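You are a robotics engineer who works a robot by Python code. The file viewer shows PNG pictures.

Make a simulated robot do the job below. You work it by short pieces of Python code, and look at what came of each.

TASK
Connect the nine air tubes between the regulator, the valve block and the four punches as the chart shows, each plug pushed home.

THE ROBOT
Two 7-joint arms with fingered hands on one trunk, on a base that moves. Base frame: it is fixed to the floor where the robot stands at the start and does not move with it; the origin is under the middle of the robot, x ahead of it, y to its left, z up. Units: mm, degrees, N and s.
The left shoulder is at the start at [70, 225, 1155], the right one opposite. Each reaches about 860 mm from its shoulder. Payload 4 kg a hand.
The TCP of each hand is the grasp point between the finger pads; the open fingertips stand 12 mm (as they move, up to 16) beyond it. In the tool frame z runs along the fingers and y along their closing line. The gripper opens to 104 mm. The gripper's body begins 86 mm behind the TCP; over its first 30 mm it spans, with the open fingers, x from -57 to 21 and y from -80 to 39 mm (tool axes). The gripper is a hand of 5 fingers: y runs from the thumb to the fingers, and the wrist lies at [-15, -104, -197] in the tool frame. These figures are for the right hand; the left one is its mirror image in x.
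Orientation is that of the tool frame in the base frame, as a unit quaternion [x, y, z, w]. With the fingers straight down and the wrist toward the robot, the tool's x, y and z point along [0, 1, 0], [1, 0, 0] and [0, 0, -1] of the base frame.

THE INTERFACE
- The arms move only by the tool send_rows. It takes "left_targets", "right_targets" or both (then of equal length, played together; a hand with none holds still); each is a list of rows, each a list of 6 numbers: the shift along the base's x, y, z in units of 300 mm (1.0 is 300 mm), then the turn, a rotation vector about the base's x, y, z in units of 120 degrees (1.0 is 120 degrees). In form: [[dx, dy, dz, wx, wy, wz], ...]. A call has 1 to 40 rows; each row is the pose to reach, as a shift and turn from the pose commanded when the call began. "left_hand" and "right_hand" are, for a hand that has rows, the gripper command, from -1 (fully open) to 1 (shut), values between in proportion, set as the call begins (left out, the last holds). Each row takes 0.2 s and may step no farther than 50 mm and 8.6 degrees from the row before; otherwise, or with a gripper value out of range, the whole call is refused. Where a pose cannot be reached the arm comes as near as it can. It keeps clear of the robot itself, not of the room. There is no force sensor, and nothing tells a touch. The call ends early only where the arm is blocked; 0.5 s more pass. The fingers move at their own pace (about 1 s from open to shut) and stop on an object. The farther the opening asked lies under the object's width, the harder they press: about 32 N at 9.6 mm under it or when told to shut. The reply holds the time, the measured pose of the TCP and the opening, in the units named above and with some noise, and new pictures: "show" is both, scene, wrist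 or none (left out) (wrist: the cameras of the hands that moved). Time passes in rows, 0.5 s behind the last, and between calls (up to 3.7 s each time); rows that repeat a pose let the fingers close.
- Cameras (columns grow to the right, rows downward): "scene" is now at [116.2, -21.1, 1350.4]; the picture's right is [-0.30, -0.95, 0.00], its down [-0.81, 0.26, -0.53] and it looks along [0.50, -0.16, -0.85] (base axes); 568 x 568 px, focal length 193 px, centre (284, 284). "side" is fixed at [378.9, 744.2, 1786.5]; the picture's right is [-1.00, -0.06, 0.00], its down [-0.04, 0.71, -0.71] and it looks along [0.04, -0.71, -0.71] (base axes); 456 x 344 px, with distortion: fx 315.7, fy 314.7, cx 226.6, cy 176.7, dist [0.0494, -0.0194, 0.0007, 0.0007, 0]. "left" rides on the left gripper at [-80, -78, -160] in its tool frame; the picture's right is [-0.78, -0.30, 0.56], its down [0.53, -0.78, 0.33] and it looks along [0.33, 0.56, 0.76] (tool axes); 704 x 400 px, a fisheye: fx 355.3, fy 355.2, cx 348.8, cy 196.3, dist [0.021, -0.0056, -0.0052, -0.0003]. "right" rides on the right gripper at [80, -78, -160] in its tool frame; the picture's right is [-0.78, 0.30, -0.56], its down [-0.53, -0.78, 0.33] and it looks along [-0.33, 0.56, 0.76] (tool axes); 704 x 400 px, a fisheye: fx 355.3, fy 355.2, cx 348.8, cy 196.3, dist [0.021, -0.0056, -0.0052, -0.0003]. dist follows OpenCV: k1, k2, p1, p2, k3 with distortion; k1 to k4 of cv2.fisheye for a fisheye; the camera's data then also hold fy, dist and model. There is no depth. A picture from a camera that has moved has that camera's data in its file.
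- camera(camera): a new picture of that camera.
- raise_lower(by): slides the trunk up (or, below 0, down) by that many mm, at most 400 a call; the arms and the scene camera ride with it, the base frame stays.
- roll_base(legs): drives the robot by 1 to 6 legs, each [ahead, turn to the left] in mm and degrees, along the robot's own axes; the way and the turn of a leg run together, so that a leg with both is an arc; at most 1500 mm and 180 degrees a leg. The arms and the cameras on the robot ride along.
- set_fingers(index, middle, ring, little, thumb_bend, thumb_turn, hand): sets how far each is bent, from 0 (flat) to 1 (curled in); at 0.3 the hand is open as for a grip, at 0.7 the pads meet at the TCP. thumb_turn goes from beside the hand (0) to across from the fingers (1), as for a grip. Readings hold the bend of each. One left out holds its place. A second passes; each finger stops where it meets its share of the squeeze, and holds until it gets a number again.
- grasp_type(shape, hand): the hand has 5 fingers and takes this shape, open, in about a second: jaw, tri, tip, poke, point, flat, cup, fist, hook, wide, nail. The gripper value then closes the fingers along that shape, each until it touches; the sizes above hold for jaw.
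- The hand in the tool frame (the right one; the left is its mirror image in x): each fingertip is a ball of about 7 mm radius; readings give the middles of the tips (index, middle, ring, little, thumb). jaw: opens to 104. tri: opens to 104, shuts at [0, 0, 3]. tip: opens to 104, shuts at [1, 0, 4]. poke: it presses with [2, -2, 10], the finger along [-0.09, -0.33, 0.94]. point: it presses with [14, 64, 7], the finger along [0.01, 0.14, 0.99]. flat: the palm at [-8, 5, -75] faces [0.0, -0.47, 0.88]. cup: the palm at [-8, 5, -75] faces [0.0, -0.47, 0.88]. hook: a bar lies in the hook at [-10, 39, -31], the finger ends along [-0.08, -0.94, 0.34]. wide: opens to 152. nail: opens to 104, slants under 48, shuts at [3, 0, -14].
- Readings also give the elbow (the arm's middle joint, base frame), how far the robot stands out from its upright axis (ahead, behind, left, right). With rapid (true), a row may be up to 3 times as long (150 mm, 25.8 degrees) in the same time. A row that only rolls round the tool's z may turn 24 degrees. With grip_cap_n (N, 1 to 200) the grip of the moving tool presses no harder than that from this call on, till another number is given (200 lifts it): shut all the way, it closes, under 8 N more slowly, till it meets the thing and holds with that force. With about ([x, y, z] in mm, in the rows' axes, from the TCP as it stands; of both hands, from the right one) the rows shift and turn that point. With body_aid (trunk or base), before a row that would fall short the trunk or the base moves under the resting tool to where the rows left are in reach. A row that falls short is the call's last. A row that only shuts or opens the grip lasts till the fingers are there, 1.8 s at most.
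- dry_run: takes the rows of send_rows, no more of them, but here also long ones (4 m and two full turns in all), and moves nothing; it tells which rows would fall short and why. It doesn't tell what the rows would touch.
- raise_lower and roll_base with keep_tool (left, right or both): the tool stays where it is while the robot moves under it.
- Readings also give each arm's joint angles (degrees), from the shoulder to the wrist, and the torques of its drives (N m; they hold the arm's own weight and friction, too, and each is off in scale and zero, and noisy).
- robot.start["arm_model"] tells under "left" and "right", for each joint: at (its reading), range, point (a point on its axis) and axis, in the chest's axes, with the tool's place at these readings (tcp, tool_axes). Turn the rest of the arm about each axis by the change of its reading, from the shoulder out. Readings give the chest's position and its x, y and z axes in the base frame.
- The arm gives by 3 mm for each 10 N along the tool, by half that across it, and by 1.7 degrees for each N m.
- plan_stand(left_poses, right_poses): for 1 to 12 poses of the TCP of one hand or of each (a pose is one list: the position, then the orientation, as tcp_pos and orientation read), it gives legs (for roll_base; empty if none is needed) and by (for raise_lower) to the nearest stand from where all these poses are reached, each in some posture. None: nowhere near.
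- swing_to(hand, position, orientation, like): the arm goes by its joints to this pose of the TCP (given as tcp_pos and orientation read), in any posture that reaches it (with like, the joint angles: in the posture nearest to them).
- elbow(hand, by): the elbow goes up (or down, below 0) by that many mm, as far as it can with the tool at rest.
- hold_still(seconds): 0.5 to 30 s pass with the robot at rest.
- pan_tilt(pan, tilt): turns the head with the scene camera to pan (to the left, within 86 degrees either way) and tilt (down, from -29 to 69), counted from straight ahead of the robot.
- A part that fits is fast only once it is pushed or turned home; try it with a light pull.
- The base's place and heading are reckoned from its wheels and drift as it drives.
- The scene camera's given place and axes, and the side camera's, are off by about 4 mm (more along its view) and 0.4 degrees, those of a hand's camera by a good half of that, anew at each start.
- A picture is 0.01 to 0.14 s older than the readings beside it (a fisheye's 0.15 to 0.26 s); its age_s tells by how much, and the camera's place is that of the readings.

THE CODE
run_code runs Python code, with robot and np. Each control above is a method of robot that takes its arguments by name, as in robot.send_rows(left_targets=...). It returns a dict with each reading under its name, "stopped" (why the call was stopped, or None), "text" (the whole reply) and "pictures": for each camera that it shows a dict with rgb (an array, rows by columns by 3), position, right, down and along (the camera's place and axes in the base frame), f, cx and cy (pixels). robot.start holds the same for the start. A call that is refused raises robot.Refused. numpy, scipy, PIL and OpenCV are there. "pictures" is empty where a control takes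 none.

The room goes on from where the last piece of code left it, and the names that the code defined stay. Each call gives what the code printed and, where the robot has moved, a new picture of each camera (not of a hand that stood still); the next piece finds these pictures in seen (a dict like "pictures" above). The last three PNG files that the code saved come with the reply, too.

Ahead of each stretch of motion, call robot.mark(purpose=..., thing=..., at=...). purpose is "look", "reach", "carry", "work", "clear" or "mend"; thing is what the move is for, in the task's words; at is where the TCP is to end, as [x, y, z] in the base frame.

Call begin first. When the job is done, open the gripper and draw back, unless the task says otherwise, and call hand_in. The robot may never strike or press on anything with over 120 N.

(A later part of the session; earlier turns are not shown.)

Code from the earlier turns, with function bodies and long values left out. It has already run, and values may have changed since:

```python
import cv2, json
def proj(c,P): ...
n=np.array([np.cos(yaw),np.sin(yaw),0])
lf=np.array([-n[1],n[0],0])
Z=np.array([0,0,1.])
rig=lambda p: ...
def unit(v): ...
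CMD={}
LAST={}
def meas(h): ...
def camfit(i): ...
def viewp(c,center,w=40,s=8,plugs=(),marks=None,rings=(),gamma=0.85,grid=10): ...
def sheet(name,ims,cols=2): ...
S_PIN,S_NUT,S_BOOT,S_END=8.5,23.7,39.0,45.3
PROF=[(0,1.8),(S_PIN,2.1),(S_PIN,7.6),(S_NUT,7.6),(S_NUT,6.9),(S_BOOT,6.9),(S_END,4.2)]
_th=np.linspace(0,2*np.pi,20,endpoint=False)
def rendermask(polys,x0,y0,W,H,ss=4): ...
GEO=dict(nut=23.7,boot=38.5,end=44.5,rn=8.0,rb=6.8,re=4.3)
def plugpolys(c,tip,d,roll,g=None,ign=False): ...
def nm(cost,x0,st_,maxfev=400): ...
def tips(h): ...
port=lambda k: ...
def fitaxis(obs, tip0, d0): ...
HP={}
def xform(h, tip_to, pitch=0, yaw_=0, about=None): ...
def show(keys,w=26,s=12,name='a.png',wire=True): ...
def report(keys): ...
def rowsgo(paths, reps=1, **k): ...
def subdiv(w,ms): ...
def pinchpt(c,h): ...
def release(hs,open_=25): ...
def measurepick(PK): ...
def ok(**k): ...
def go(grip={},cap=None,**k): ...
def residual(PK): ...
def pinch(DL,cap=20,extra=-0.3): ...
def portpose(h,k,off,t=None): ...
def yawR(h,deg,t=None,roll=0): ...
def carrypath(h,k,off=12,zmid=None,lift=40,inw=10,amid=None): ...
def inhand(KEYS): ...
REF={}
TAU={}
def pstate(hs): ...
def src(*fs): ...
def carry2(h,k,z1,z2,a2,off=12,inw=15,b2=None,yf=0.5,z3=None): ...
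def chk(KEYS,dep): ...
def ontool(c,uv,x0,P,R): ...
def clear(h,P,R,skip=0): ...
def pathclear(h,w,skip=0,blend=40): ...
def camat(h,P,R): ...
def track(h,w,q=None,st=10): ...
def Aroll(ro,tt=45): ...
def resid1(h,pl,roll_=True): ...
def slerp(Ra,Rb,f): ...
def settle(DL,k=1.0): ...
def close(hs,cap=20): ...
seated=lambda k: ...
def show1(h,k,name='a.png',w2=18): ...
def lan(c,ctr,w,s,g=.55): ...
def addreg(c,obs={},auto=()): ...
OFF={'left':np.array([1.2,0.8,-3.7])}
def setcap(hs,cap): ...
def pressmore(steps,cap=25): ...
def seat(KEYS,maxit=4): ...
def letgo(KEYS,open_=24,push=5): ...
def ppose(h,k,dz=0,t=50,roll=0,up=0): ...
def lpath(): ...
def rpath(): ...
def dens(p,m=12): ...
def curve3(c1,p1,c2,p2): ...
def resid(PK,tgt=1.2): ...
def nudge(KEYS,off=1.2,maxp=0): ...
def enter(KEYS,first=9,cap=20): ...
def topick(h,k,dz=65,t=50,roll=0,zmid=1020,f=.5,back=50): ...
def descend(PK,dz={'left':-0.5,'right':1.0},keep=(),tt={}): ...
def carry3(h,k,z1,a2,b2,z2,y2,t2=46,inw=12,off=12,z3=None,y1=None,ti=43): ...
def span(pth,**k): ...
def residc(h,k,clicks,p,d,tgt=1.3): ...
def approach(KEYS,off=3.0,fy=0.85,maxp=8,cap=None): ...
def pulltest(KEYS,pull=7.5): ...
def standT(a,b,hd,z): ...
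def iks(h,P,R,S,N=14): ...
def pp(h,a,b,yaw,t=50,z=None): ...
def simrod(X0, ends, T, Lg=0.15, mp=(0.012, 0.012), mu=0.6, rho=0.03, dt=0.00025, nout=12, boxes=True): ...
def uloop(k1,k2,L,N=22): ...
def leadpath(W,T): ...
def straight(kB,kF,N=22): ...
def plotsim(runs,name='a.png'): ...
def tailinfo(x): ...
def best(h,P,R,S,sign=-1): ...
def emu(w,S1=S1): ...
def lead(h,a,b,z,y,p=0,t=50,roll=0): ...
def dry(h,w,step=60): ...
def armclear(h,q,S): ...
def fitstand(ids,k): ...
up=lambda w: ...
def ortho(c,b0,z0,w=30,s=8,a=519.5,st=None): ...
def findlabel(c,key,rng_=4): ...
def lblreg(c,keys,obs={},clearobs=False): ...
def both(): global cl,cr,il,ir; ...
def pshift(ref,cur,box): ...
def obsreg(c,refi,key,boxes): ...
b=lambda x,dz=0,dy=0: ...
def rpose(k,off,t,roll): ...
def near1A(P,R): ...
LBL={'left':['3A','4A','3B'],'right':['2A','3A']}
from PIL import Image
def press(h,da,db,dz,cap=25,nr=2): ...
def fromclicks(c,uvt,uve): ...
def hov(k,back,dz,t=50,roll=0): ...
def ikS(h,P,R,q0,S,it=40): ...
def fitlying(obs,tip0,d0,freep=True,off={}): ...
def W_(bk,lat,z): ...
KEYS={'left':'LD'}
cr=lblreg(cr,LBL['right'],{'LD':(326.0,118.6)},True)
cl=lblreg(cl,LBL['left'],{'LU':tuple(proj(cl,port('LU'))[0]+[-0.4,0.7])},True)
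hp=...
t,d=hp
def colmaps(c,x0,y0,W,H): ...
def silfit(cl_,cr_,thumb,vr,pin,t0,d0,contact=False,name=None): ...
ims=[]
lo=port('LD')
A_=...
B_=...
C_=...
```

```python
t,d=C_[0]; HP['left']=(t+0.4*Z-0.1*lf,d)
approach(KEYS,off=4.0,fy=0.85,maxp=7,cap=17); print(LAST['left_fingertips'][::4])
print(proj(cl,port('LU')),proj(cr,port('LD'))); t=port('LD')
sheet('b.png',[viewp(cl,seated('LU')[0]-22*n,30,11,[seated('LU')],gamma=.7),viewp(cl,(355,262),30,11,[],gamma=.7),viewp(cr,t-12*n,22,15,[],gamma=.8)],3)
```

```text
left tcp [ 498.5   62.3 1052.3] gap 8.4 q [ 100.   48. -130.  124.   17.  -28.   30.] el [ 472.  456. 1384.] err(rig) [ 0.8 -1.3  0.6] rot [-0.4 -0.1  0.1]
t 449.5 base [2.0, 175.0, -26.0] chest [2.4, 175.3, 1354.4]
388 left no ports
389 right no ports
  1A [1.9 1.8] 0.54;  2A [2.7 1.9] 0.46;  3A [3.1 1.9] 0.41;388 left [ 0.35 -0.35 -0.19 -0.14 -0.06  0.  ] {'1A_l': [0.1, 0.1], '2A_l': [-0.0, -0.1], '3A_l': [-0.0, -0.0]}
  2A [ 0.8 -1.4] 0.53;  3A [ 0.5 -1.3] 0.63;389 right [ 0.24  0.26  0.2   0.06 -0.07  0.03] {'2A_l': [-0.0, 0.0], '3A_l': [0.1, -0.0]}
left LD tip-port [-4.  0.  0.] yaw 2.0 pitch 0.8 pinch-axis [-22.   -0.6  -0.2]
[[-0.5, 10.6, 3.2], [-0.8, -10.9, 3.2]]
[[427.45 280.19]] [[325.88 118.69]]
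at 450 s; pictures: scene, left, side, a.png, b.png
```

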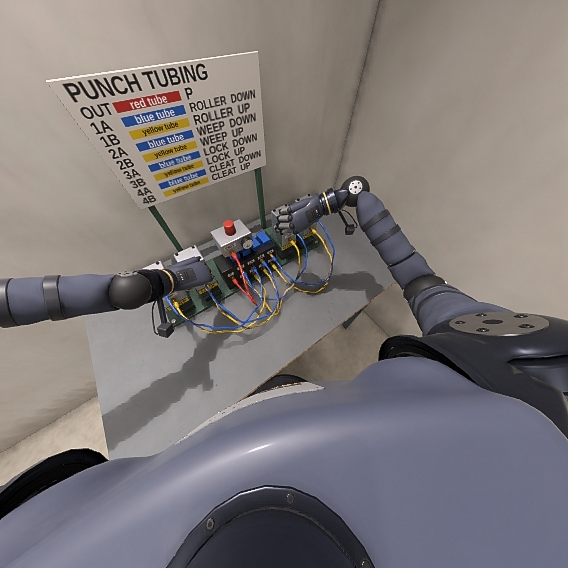

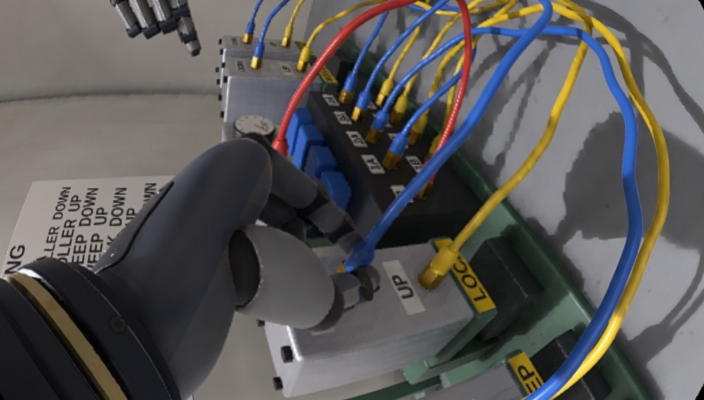

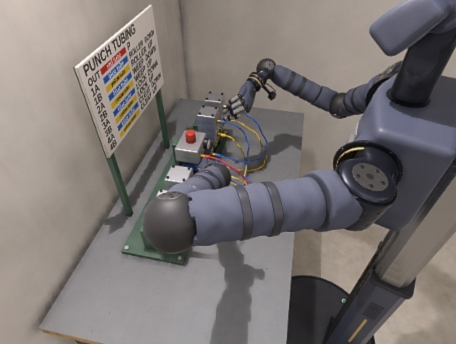

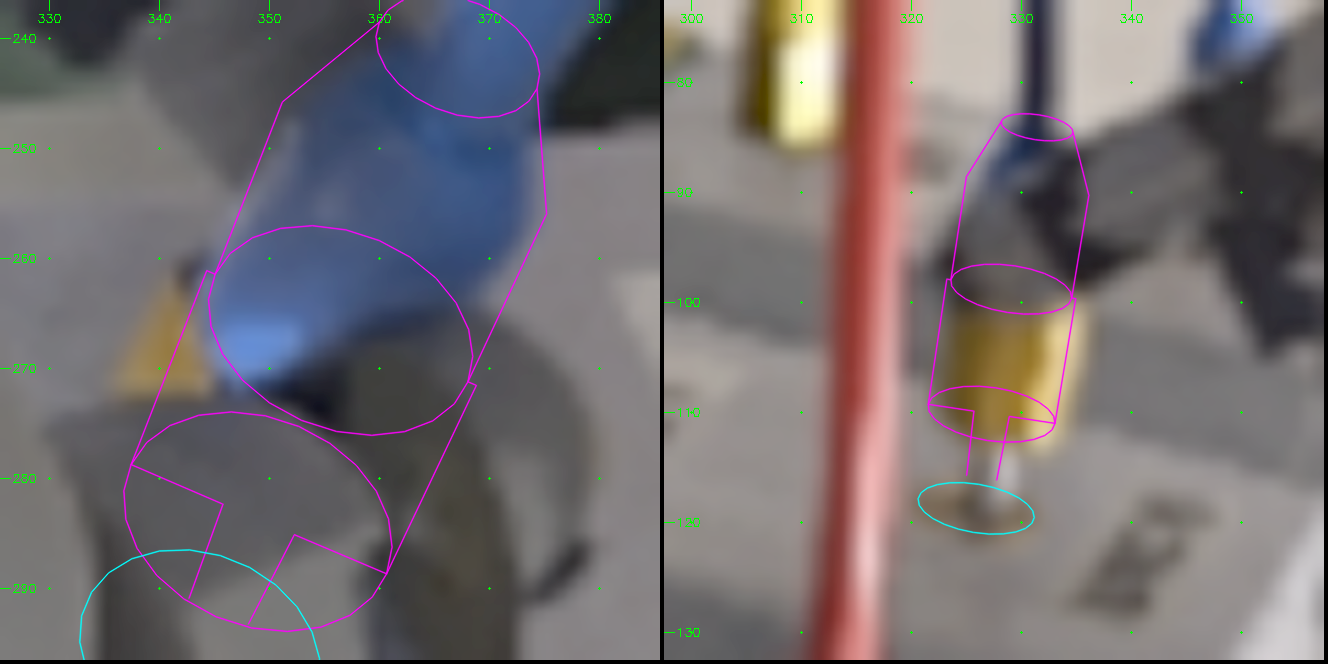

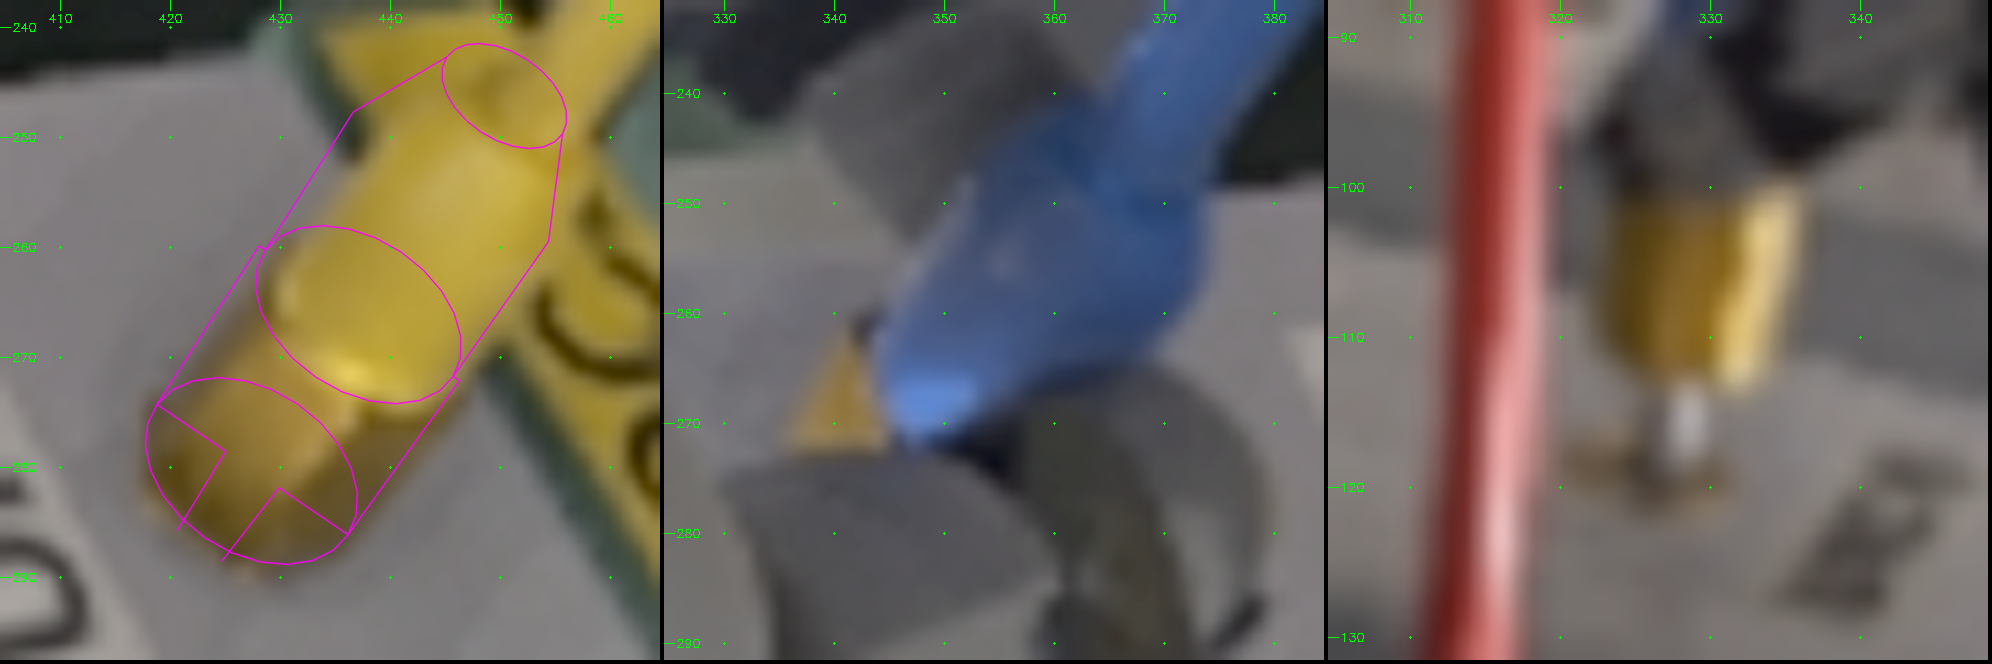

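```python
cr=lblreg(cr,LBL['right'],{'LD':(326.0,118.65)},True); cl=lblreg(cl,LBL['left'],{'LU':tuple(proj(cl,port('LU'))[0]+[-0.4,0.5])},True)
D_=silfit(cl,cr,[(329,275),(337,272.5),(346,272),(352,269.5),(358,266),(366,264.5),(372,268),(379,277)],(102,115),[(cr,0,(327.6,118.0),.4),(cl,45,(368,245.5),.7)],lo-3*n-2*lf+1.5*Z,unit(n-.05*lf+.03*Z))
Image.fromarray(D_[1]).save('b.png'); HP['left']=D_[0]; show(KEYS,w=26,s=12); report(KEYS); print(rig(pinchpt(cl,'left')-port('LD')).round(1))
```

```text
2A [ 0.1 -0.1] 0.54;  3A [-0.1  0.1] 0.64;389 right [ 0.24  0.21  0.3   0.07 -0.05  0.03] {'LD': [-0.1, 0.0], '2A_l': [0.1, 0.1], '3A_l': [-0.0, -0.0]}
  1A [-0.2  0. ] 0.52;  2A [-0.1 -0. ] 0.45;  3A [0. 0.] 0.4;388 left [ 0.61 -0.7   0.09 -0.09 -0.05  0.09] {'LU': [0.1, -0.1], '1A_l': [-0.0, 0.1], '2A_l': [-0.0, 0.0], '3A_l': [-0.0, -0.1]}
   48.4 tip [-3.6 -3.   2.5] yaw -3.5 pitch 4.7 roll 3
   48.4 tip [-3.6 -3.   2.5] yaw -3.4 pitch 4.9 roll 4
   50.1 tip [-3.6 -3.4  2.6] yaw -3.9 pitch 5.1 roll 24
left LD tip-port [-3.6 -3.   2.5] yaw -3.5 pitch 4.7 pinch-axis [-21.5  -1.9   1. ]
[-32.4   0.1  -1.6]
at 450 s; pictures: b.png, a.png
```

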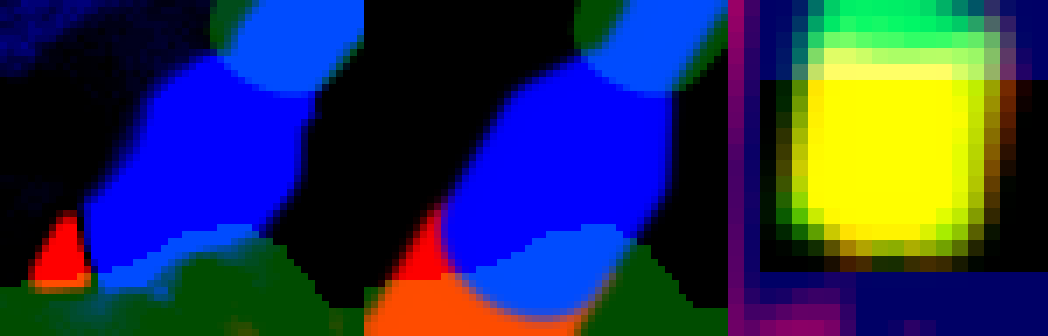

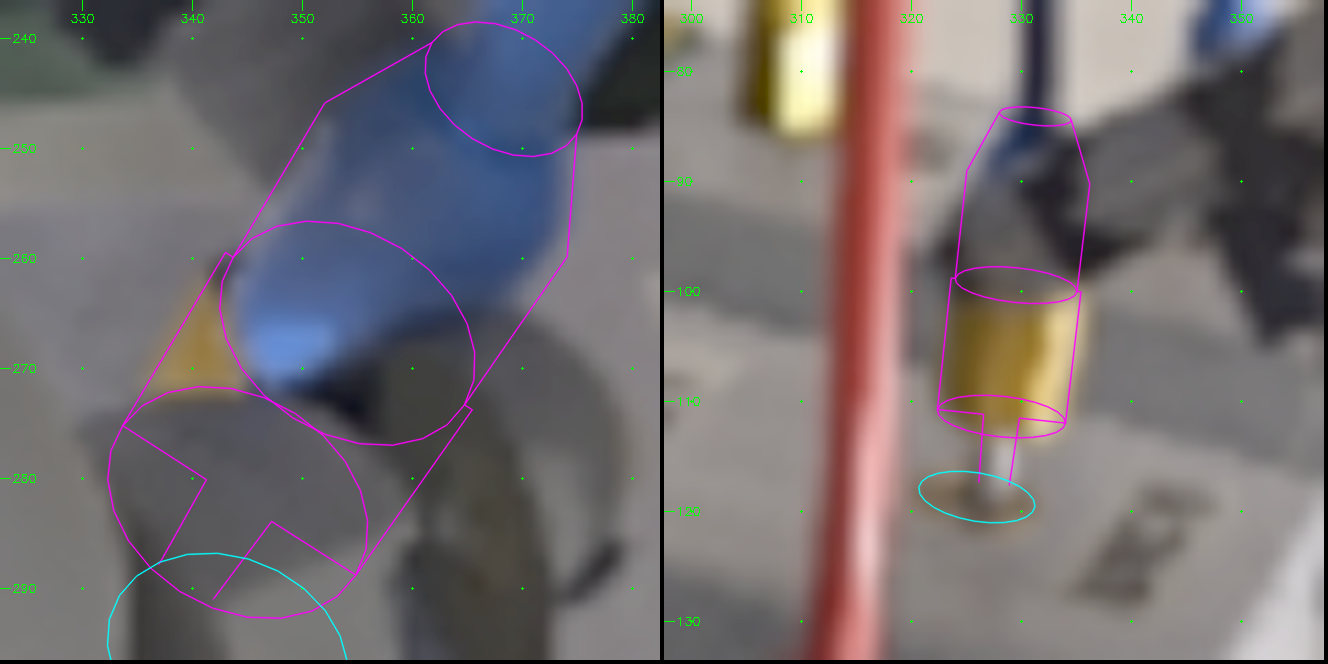

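```python
h='left'; a,hp=xform(h,port('LD')-2.2*n+0.4*lf-0.9*Z,1.0,2.5); HP[h]=hp
rowsgo({h:subdiv([CMD[h],a],(2,))[1:]}); both(); show(KEYS); print(LAST['left_fingertips'][::4])
print(proj(cl,port('LU')),proj(cr,port('LD'))); t=port('LD')
sheet('b.png',[viewp(cl,seated('LU')[0]-22*n,30,11,[seated('LU')],gamma=.7),viewp(cl,(355,262),30,11,[],gamma=.7),viewp(cr,t-12*n,22,15,[],gamma=.8)],3)
```

```text
left tcp [ 500.3   65.3 1050.9] gap 8.4 q [ 100.   48. -129.  124.   18.  -30.   31.] el [ 478.  453. 1381.] err(rig) [ 0.9 -0.1  2. ] rot [-0.2  0.  -0. ]
t 450.5 base [2.0, 175.0, -26.0] chest [2.4, 175.4, 1354.4]
390 left no ports
391 right no ports
  1A [3.7 2.6] 0.59;  2A [5.  2.9] 0.47;  3A [5.9 3.1] 0.41;390 left [ 0.32 -0.54 -0.22 -0.3  -0.08 -0.02] {'1A_l': [0.1, 0.1], '2A_l': [-0.0, -0.2], '3A_l': [0.0, -0.1]}
  2A [ 0.6 -1.3] 0.53;  3A [ 0.6 -1.2] 0.63;391 right [ 0.23  0.28  0.06  0.06 -0.07  0.02] {'2A_l': [0.1, -0.0], '3A_l': [-0.1, 0.0]}
[[-0.5, 10.6, 3.2], [-0.8, -10.9, 3.2]]
[[421.51 277.2 ]] [[325.9  118.67]]
at 451 s; pictures: scene, left, side, a.png, b.png
```

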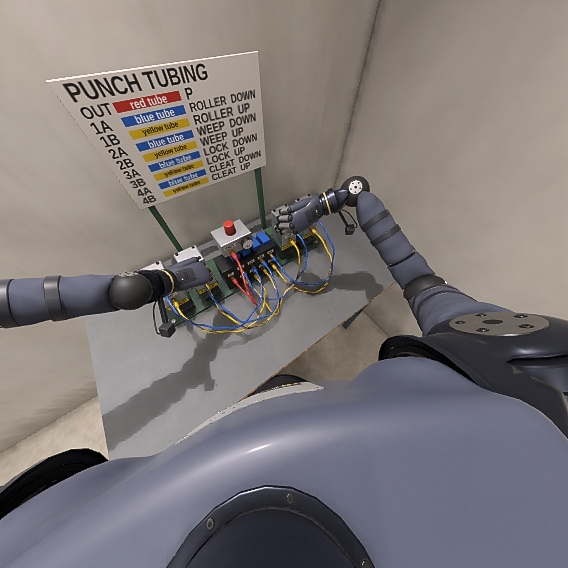

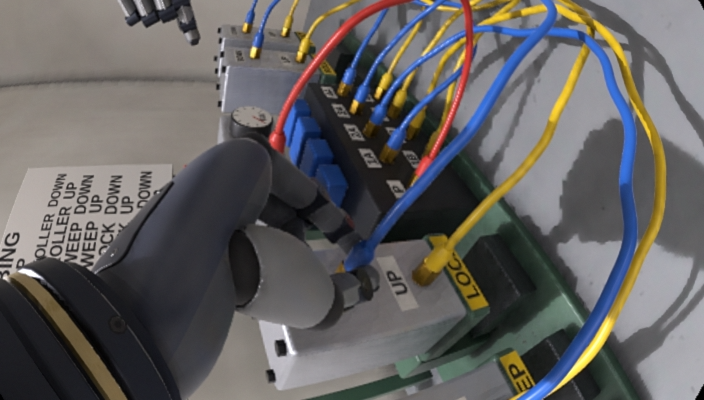

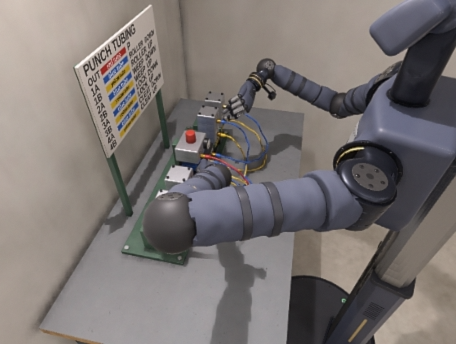

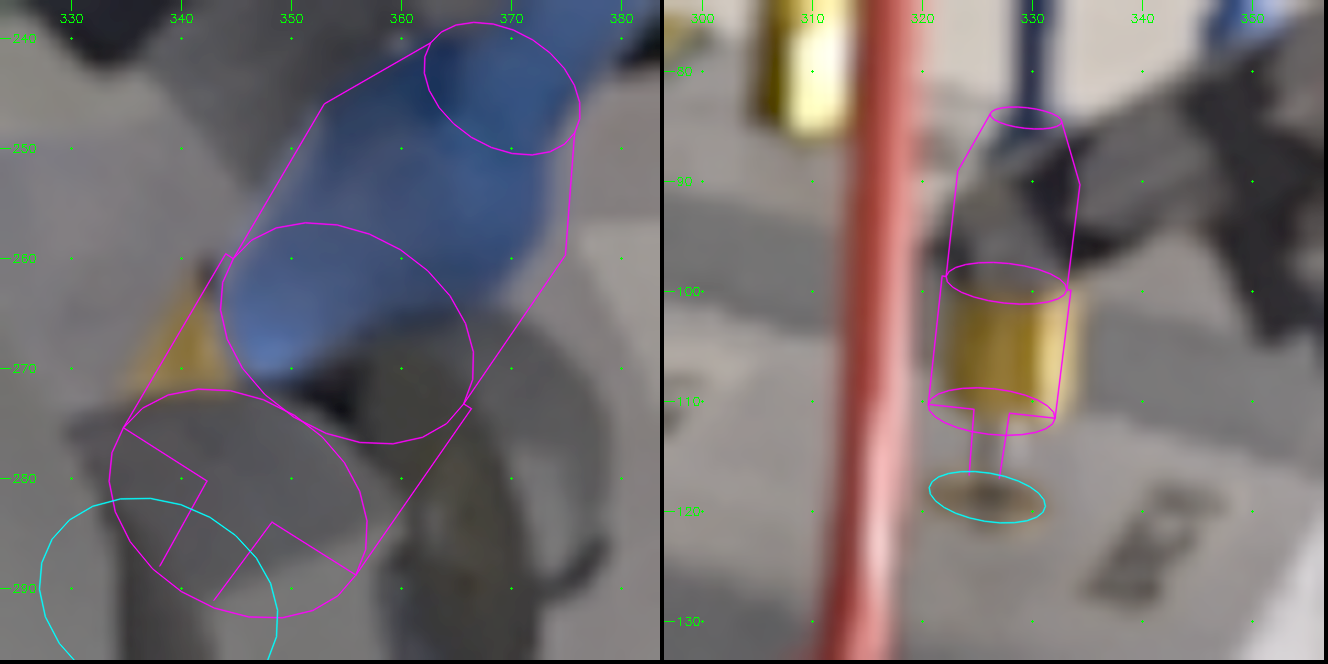

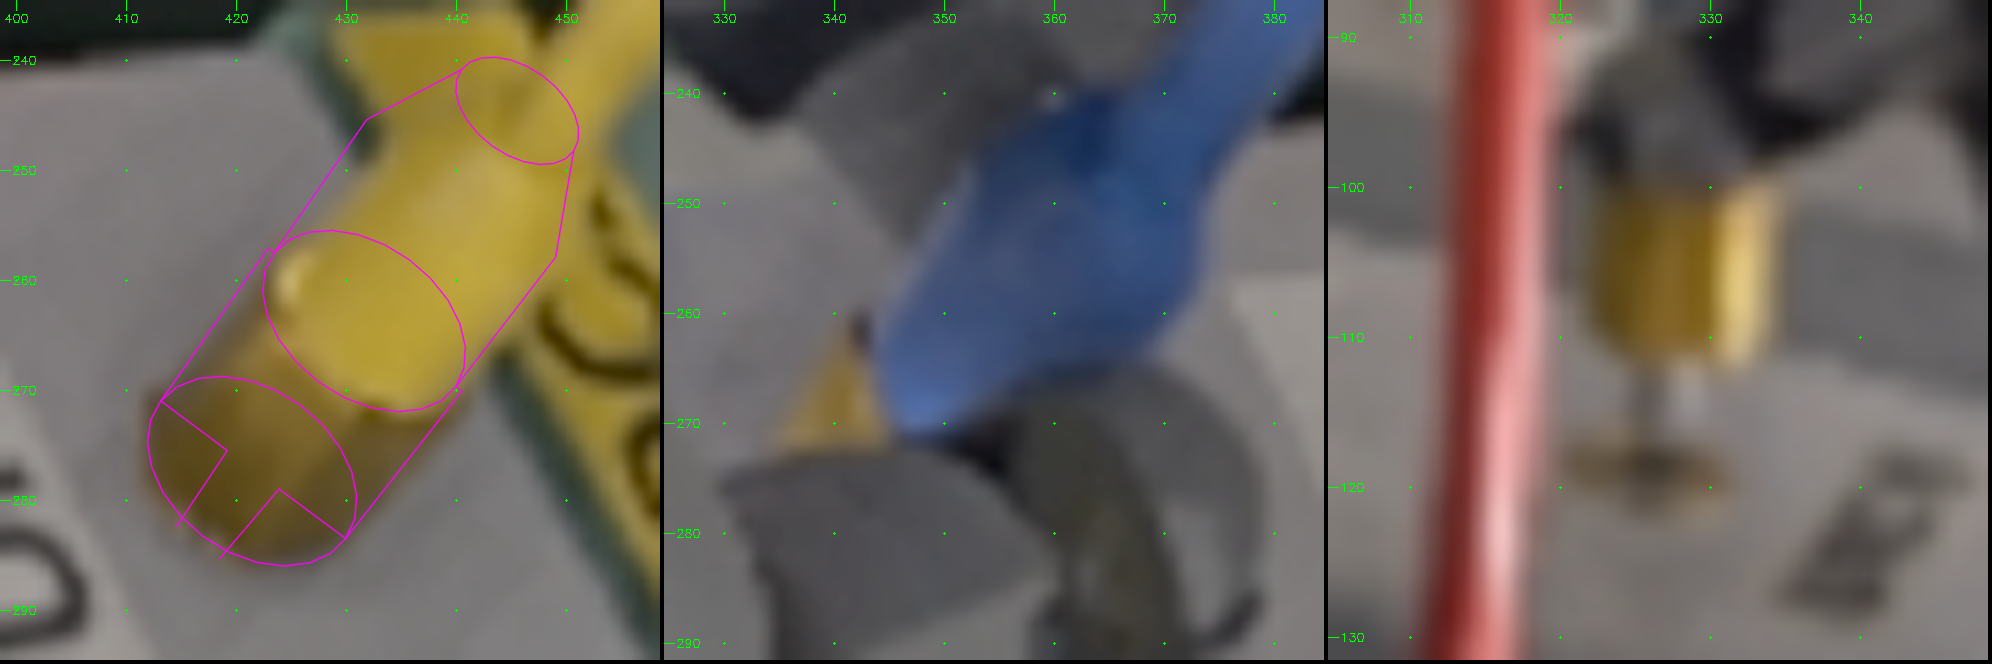

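```python
cr=lblreg(cr,LBL['right'],{'LD':(326.0,118.65)},True); cl=lblreg(cl,LBL['left'],{'LU':tuple(proj(cl,port('LU'))[0]+[-0.2,0.3])},True)
D_=silfit(cl,cr,[(329,275),(337,272.5),(346,271.8),(352,269.5),(358,266),(366,264.5),(372,268),(379,277)],(101,114),[(cr,0,(326.7,116.5),.5),(cl,45,(368.2,245.5),.8)],lo-3*n+0.5*Z,unit(n-.0*lf+.06*Z))
HP['left']=D_[0]; report(KEYS); print(rig(pinchpt(cl,'left')-port('LD')).round(1))
```

```text
2A [-0.  -0.2] 0.54;  3A [ 0.2 -0.1] 0.64;391 right [ 0.25  0.29  0.16  0.05 -0.06  0.04] {'LD': [-0.0, -0.0], '2A_l': [0.1, -0.0], '3A_l': [-0.1, 0.1]}
  1A [ 0.1 -0. ] 0.56;  2A [0.2 0.1] 0.44;  3A [0.3 0.2] 0.39;390 left [ 0.42 -0.8  -0.15 -0.28 -0.07  0.01] {'LU': [0.1, -0.0], '1A_l': [-0.1, 0.0], '2A_l': [0.0, -0.0], '3A_l': [0.1, -0.1]}
   61.6 tip [-4.1 -1.4  0.4] yaw -5.1 pitch 3.8 roll 7
   61.9 tip [-4.  -1.2  0.6] yaw -4.8 pitch 4.0 roll 7
   62.0 tip [-4.1 -1.5  0.3] yaw -5.3 pitch 3.6 roll 19
left LD tip-port [-4.1 -1.4  0.4] yaw -5.1 pitch 3.8 pinch-axis [-22.    0.2  -0.8]
[-32.3   2.7  -3.4]
at 451 s; pictures: none, as the robot has not moved
```

```python
def cfr(c): return c['position'],np.c_[c['right'],c['down'],c['along']]
def carryfit(hp,ca,cb):
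    pa,Ra=cfr(ca); pb,Rb=cfr(cb); M=Rb@Ra.T; return pb+M@(hp[0]-pa),M@hp[1]
c388=camfit(388); old=(lo+np.array([-3.6,-3.0,2.5])@np.array([n,lf,Z]),np.cos(np.radians(4.7))*(np.cos(np.radians(-3.5))*n+np.sin(np.radians(-3.5))*lf)+np.sin(np.radians(4.7))*Z)
pr=carryfit(old,c388,cl); HP['left']=pr; report(KEYS); HP['left']=D_[0]; report(KEYS)
Image.fromarray(D_[1]).save('b.png')
sheet('a.png',[viewp(c388,(355,260),26,12,[],gamma=.6),viewp(cl,(355,260),26,12,[],gamma=.6),viewp(cl,(355,260),26,12,[pr],gamma=.6),viewp(cl,(355,260),26,12,[D_[0]],gamma=.6),viewp(cr,(327,105),26,12,[pr],gamma=.8),viewp(cr,(327,105),26,12,[D_[0]],gamma=.8)],2)
```

```text
left LD tip-port [-3.3  0.7  0.2] yaw -1.4 pitch 3.6 pinch-axis [-21.3   1.1  -1. ]
left LD tip-port [-4.1 -1.4  0.4] yaw -5.1 pitch 3.8 pinch-axis [-22.    0.2  -0.8]
at 451 s; pictures: b.png, a.png
```

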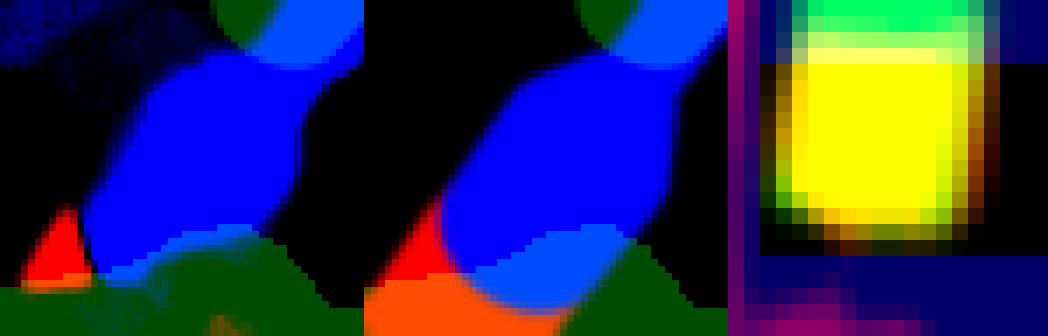

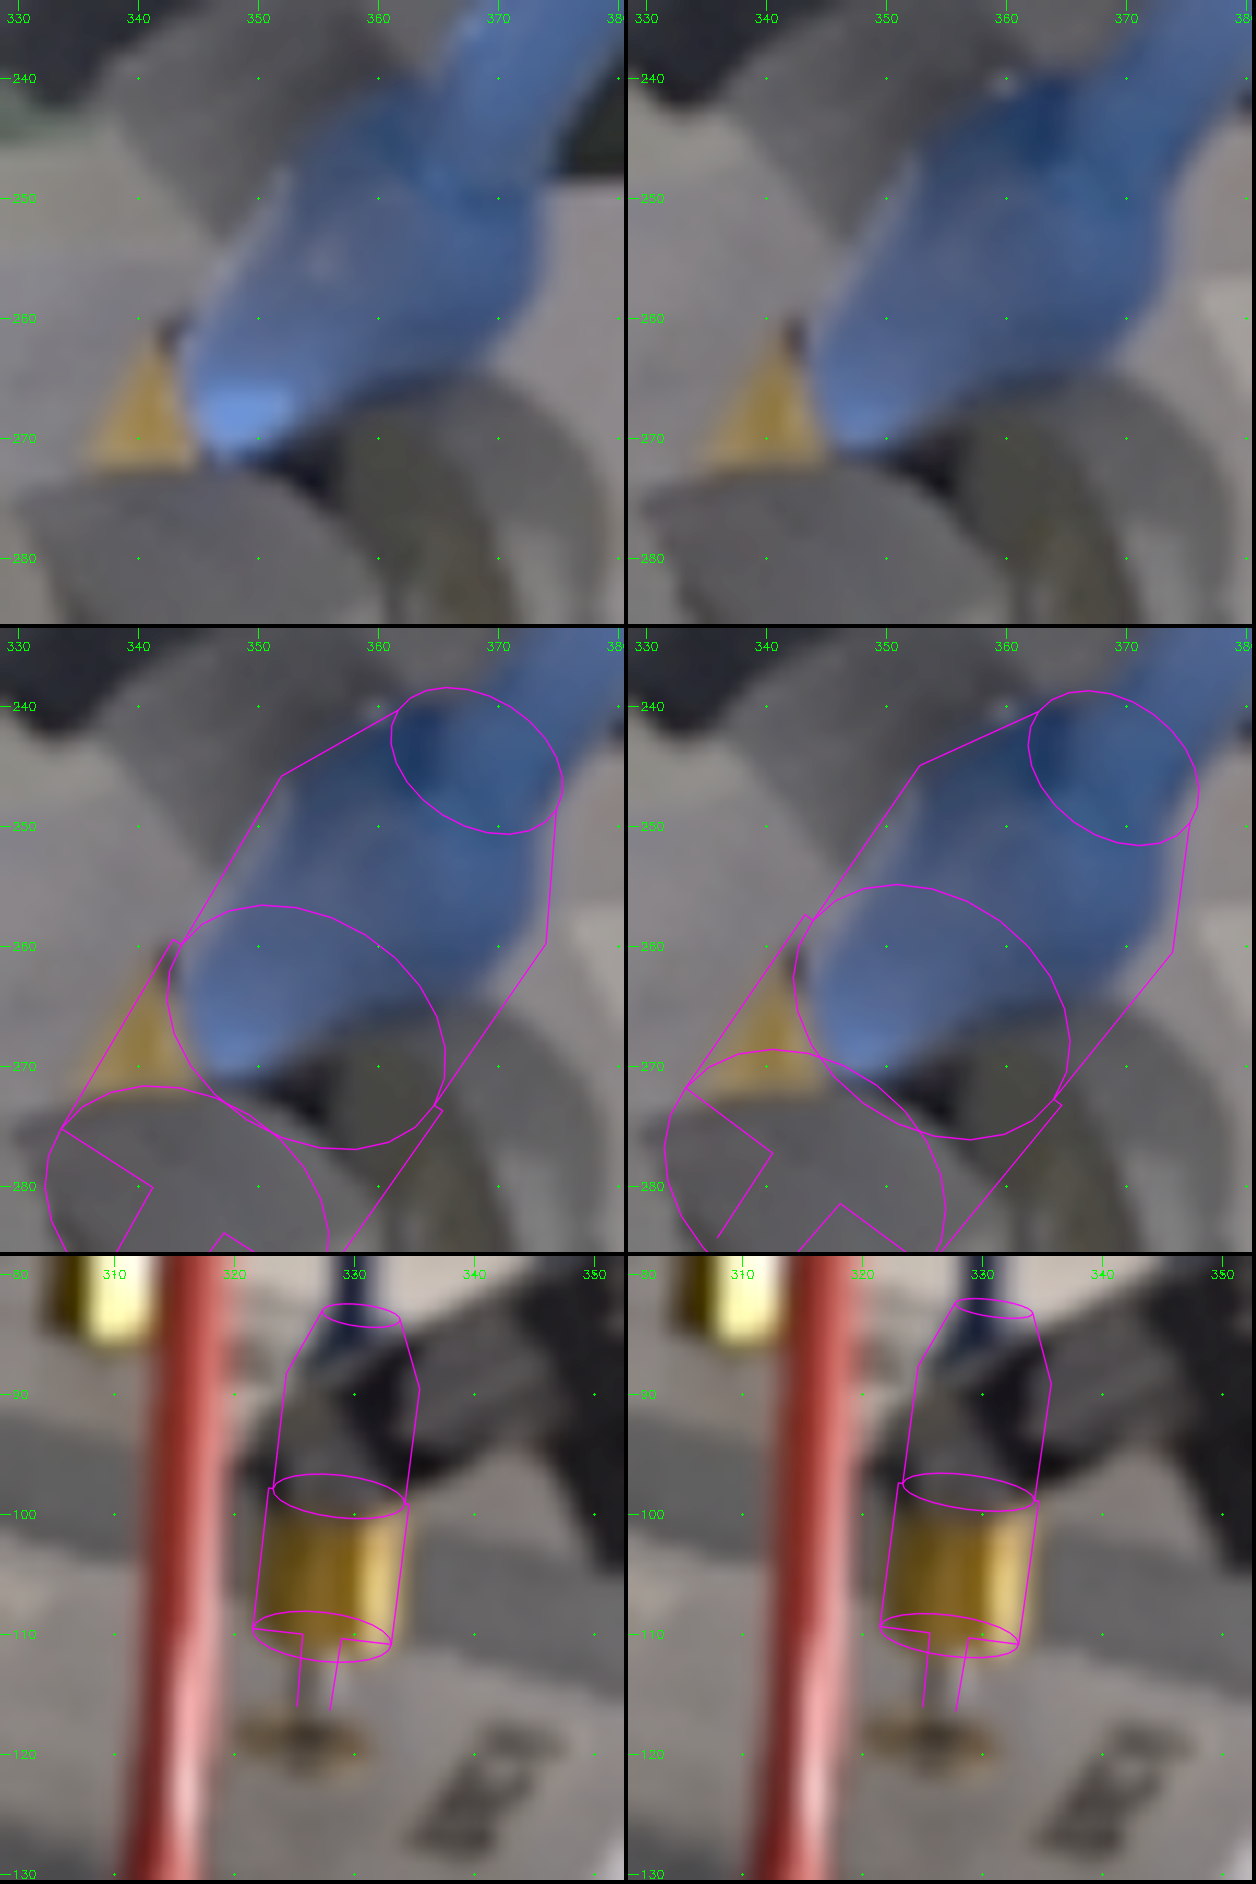

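```python
robot.mark(purpose='work',thing='blue tube plug into LOCK DOWN',at=(meas('left')[0]+12*n).round().tolist())
h='left'; HP[h]=(lo-3.5*n+0.1*lf+0.4*Z,unit(0.65*pr[1]+0.35*D_[0][1])); t,d=HP[h]; P,R=CMD[h]; s=29; g=t-s*d
TAU[h]=np.array(LAST[h+'_joint torques']); OFF[h]=rig(P-meas(h)[0]); REF[h]=meas(h)[0]+(lo-s*n-g); print(OFF[h].round(1),rig(REF[h]-meas(h)[0]).round(1))
rowsgo({h:[(P+2.5*n-0.3*Z,R),(P+5*n-0.3*Z,R),(P+7.5*n+0.1*lf,R),(P+10*n+0.3*lf+0.4*Z,R)]}); pstate(KEYS); chk(KEYS,3.3)
```

```text
[-0.9  0.1 -2. ] [ 3.4 -1.5  1.5]
left tcp [ 505.7   63.4 1051.2] gap 8.1 q [ 100.   47. -130.  122.   20.  -28.   30.] el [ 474.  455. 1384.] err(rig) [-3.4 -1.4  1.9] rot [-0.2  0.1 -0.4]
t 451.8 base [1.9, 175.0, -26.0] chest [1.0, 174.8, 1355.2]
  left cmd [ 5.7  1.8 -3.1] meas [ 2.2  0.4 -1.2] F [5.2 1.8 1.2] gap 8.1 [ -0.8  10.    4.5  -1.9 -10.6   3.7]
392 left no ports
393 right no ports
  1A [3.7 2.5] 0.54;  2A [4.6 2.6] 0.49;  3A [4.9 2.7] 0.4;392 left [ 0.28 -0.86 -0.08 -0.21 -0.07 -0.  ] {'1A_l': [0.0, -0.0], '2A_l': [-0.0, -0.1], '3A_l': [0.0, 0.1]}
  2A [ 0.7 -0.3] 0.52;  3A [ 0.5 -0. ] 0.64;393 right [-0.1   0.1  -0.05  0.04  0.01 -0.  ] {'2A_l': [0.1, 0.1], '3A_l': [-0.1, -0.1]}
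at 452 s; pictures: scene, left, side, a.png
```

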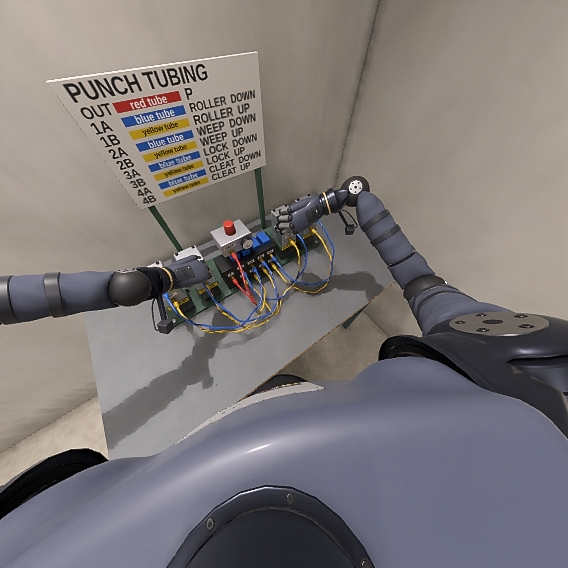

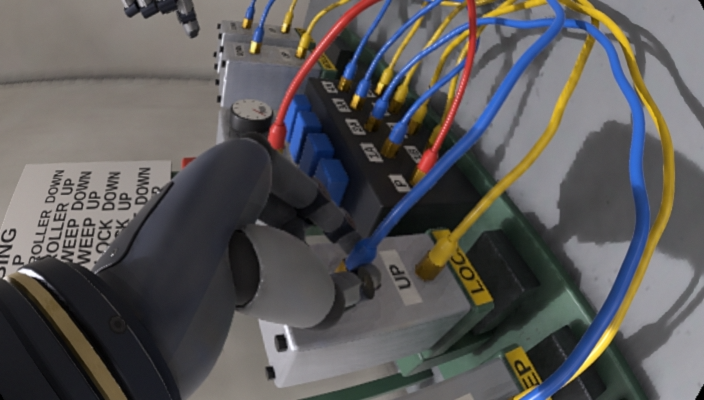

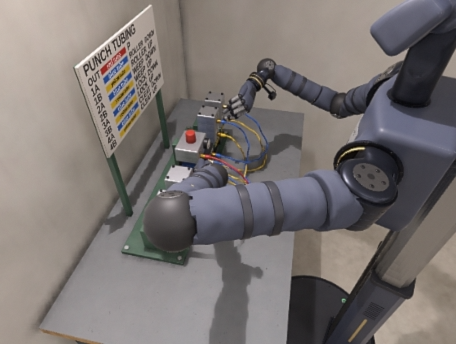

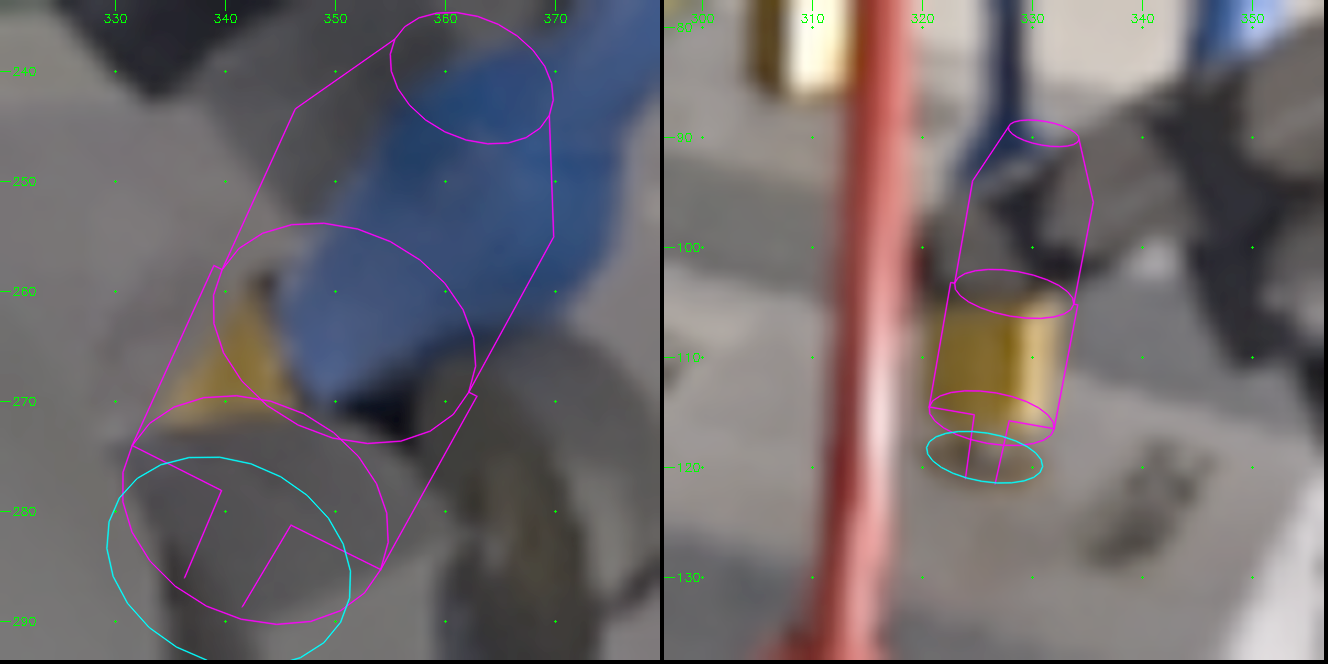

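```python
print(proj(cl,port('LU')),proj(cr,port('LD')))
cl=lblreg(cl,LBL['left'],{'LU':tuple(proj(cl,port('LU'))[0]+[-0.2,0.3])},True)
D_=silfit(cl,cr,[(329,275),(337,272.5),(347,271.8),(353,268.5),(359,264.5),(367,263),(373,266),(380,275)],(106,117),[(cl,45,(369.5,244),1.0)],lo+1*n,unit(n-.02*lf+.1*Z))
HP['left']=D_[0]
sheet('a.png',[lan(cr,lo,16,20,.9),lan(camfit(383),lo,16,20,.9),viewp(cl,(355,260),26,12,[D_[0]],gamma=.6),viewp(cr,(327,105),26,12,[D_[0]],rings=[lo],gamma=.8)],2)
```

```text
[[425.17 271.06]] [[325.65 119.04]]
  1A [0.4 0.2] 0.52;  2A [ 0.4 -0. ] 0.47;  3A [0.1 0.1] 0.38;392 left [ 0.38 -1.1  -0.1  -0.2  -0.07  0.04] {'LU': [0.1, -0.0], '1A_l': [-0.0, -0.1], '2A_l': [-0.1, -0.1], '3A_l': [0.1, 0.1]}
   46.6 tip [ 2.6 -1.7 -1.1] yaw -5.1 pitch 3.4 roll 60
   46.6 tip [ 2.8 -1.5 -0.9] yaw -4.6 pitch 3.9 roll 1
   46.8 tip [ 2.8 -1.6 -0.9] yaw -4.7 pitch 3.9 roll 1
at 452 s; pictures: a.png
```

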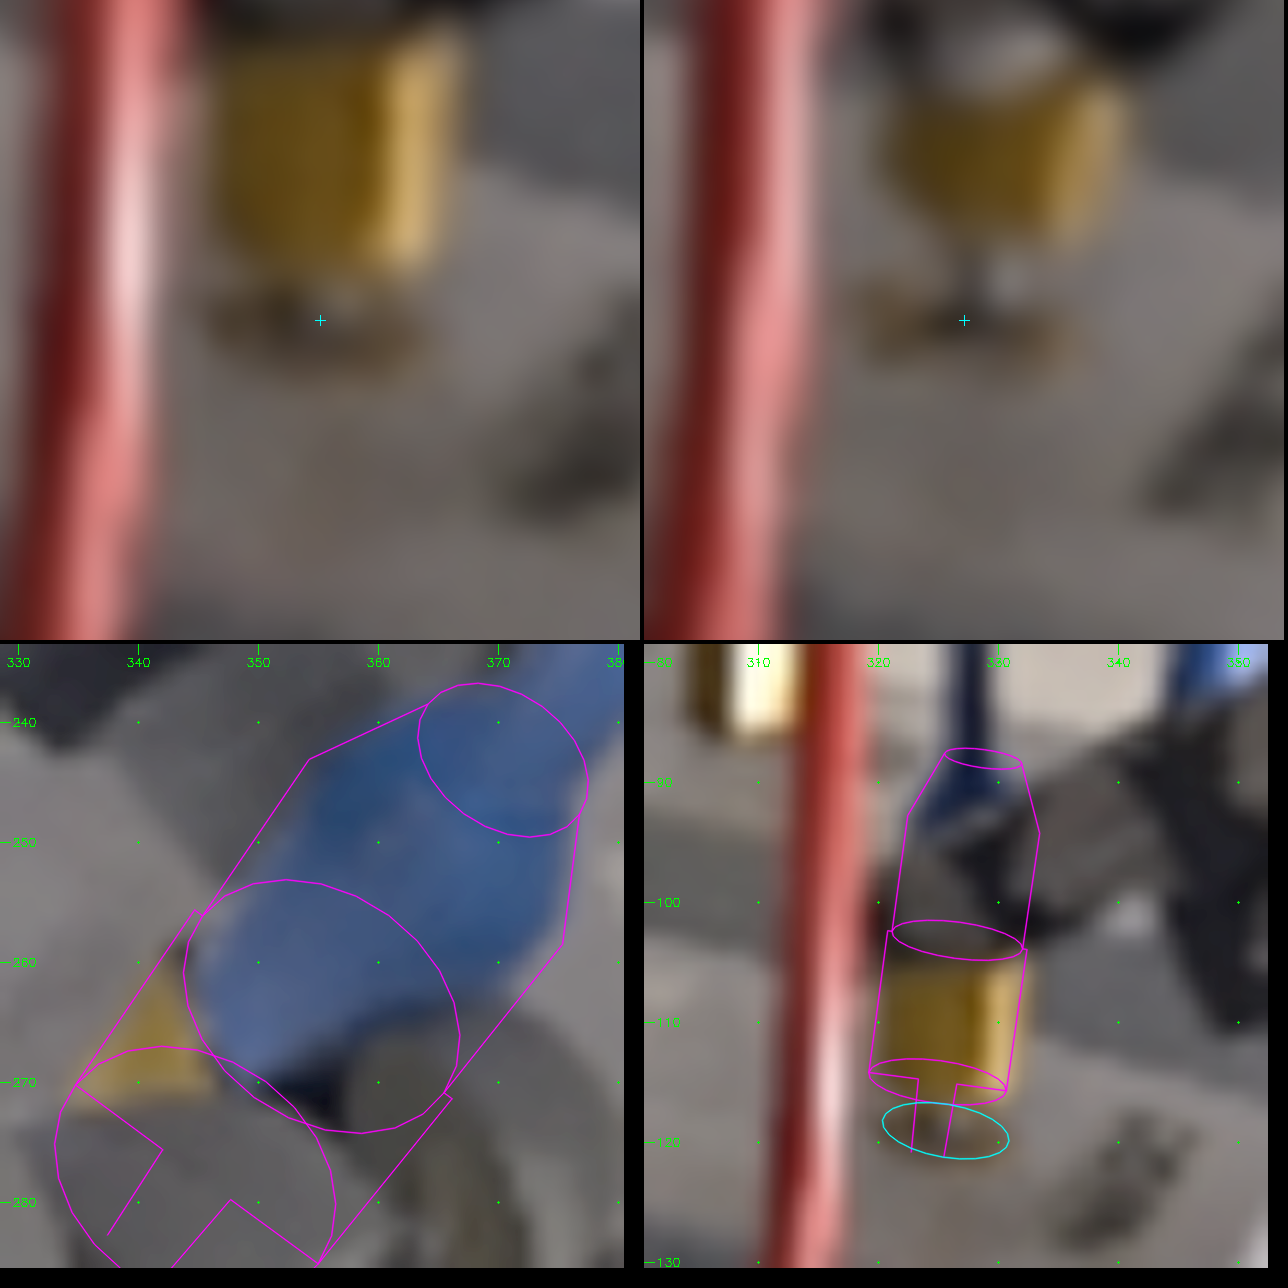

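```python
P,R=CMD['left']; rowsgo({'left':[(P+1.5*n+0*lf+1.8*Z,R),(P+4.5*n+0.1*lf+2.4*Z,R),(P+7*n+0.4*lf+2.4*Z,R)]},grip_cap_n=23); pstate(KEYS); chk(KEYS,6)
```

```text
left tcp [ 509.4   62.8 1053. ] gap 8.3 q [ 102.   47. -130.  122.   21.  -27.   30.] el [ 475.  452. 1388.] err(rig) [-6.7 -1.9  1.3] rot [-0.1  0.4 -0.3]
t 452.9 base [1.9, 175.0, -26.0] chest [-0.6, 175.7, 1355.1]
  left cmd [12.7  2.2 -0.7] meas [6.  0.3 0.6] F [10.2 -0.3 -1.1] gap 8.3 [ -2.1   9.8   3.7  -3.1 -10.3   2.8]
394 left no ports
395 right no ports
  1A [3.3 3.8] 0.56;  2A [3.8 3.9] 0.47;  3A [4.9 3.9] 0.37;394 left [ 0.88 -0.59 -0.2  -0.2  -0.18  0.01] {'1A_l': [0.1, -0.1], '2A_l': [0.1, 0.1], '3A_l': [-0.1, -0.1]}
  2A [0.4 0.4] 0.53;  3A [0.6 0.3] 0.64;395 right [-0.18  0.12 -0.18  0.    0.05  0.02] {'2A_l': [0.0, -0.1], '3A_l': [-0.0, 0.1]}
at 453 s; pictures: scene, left, side, a.png
```

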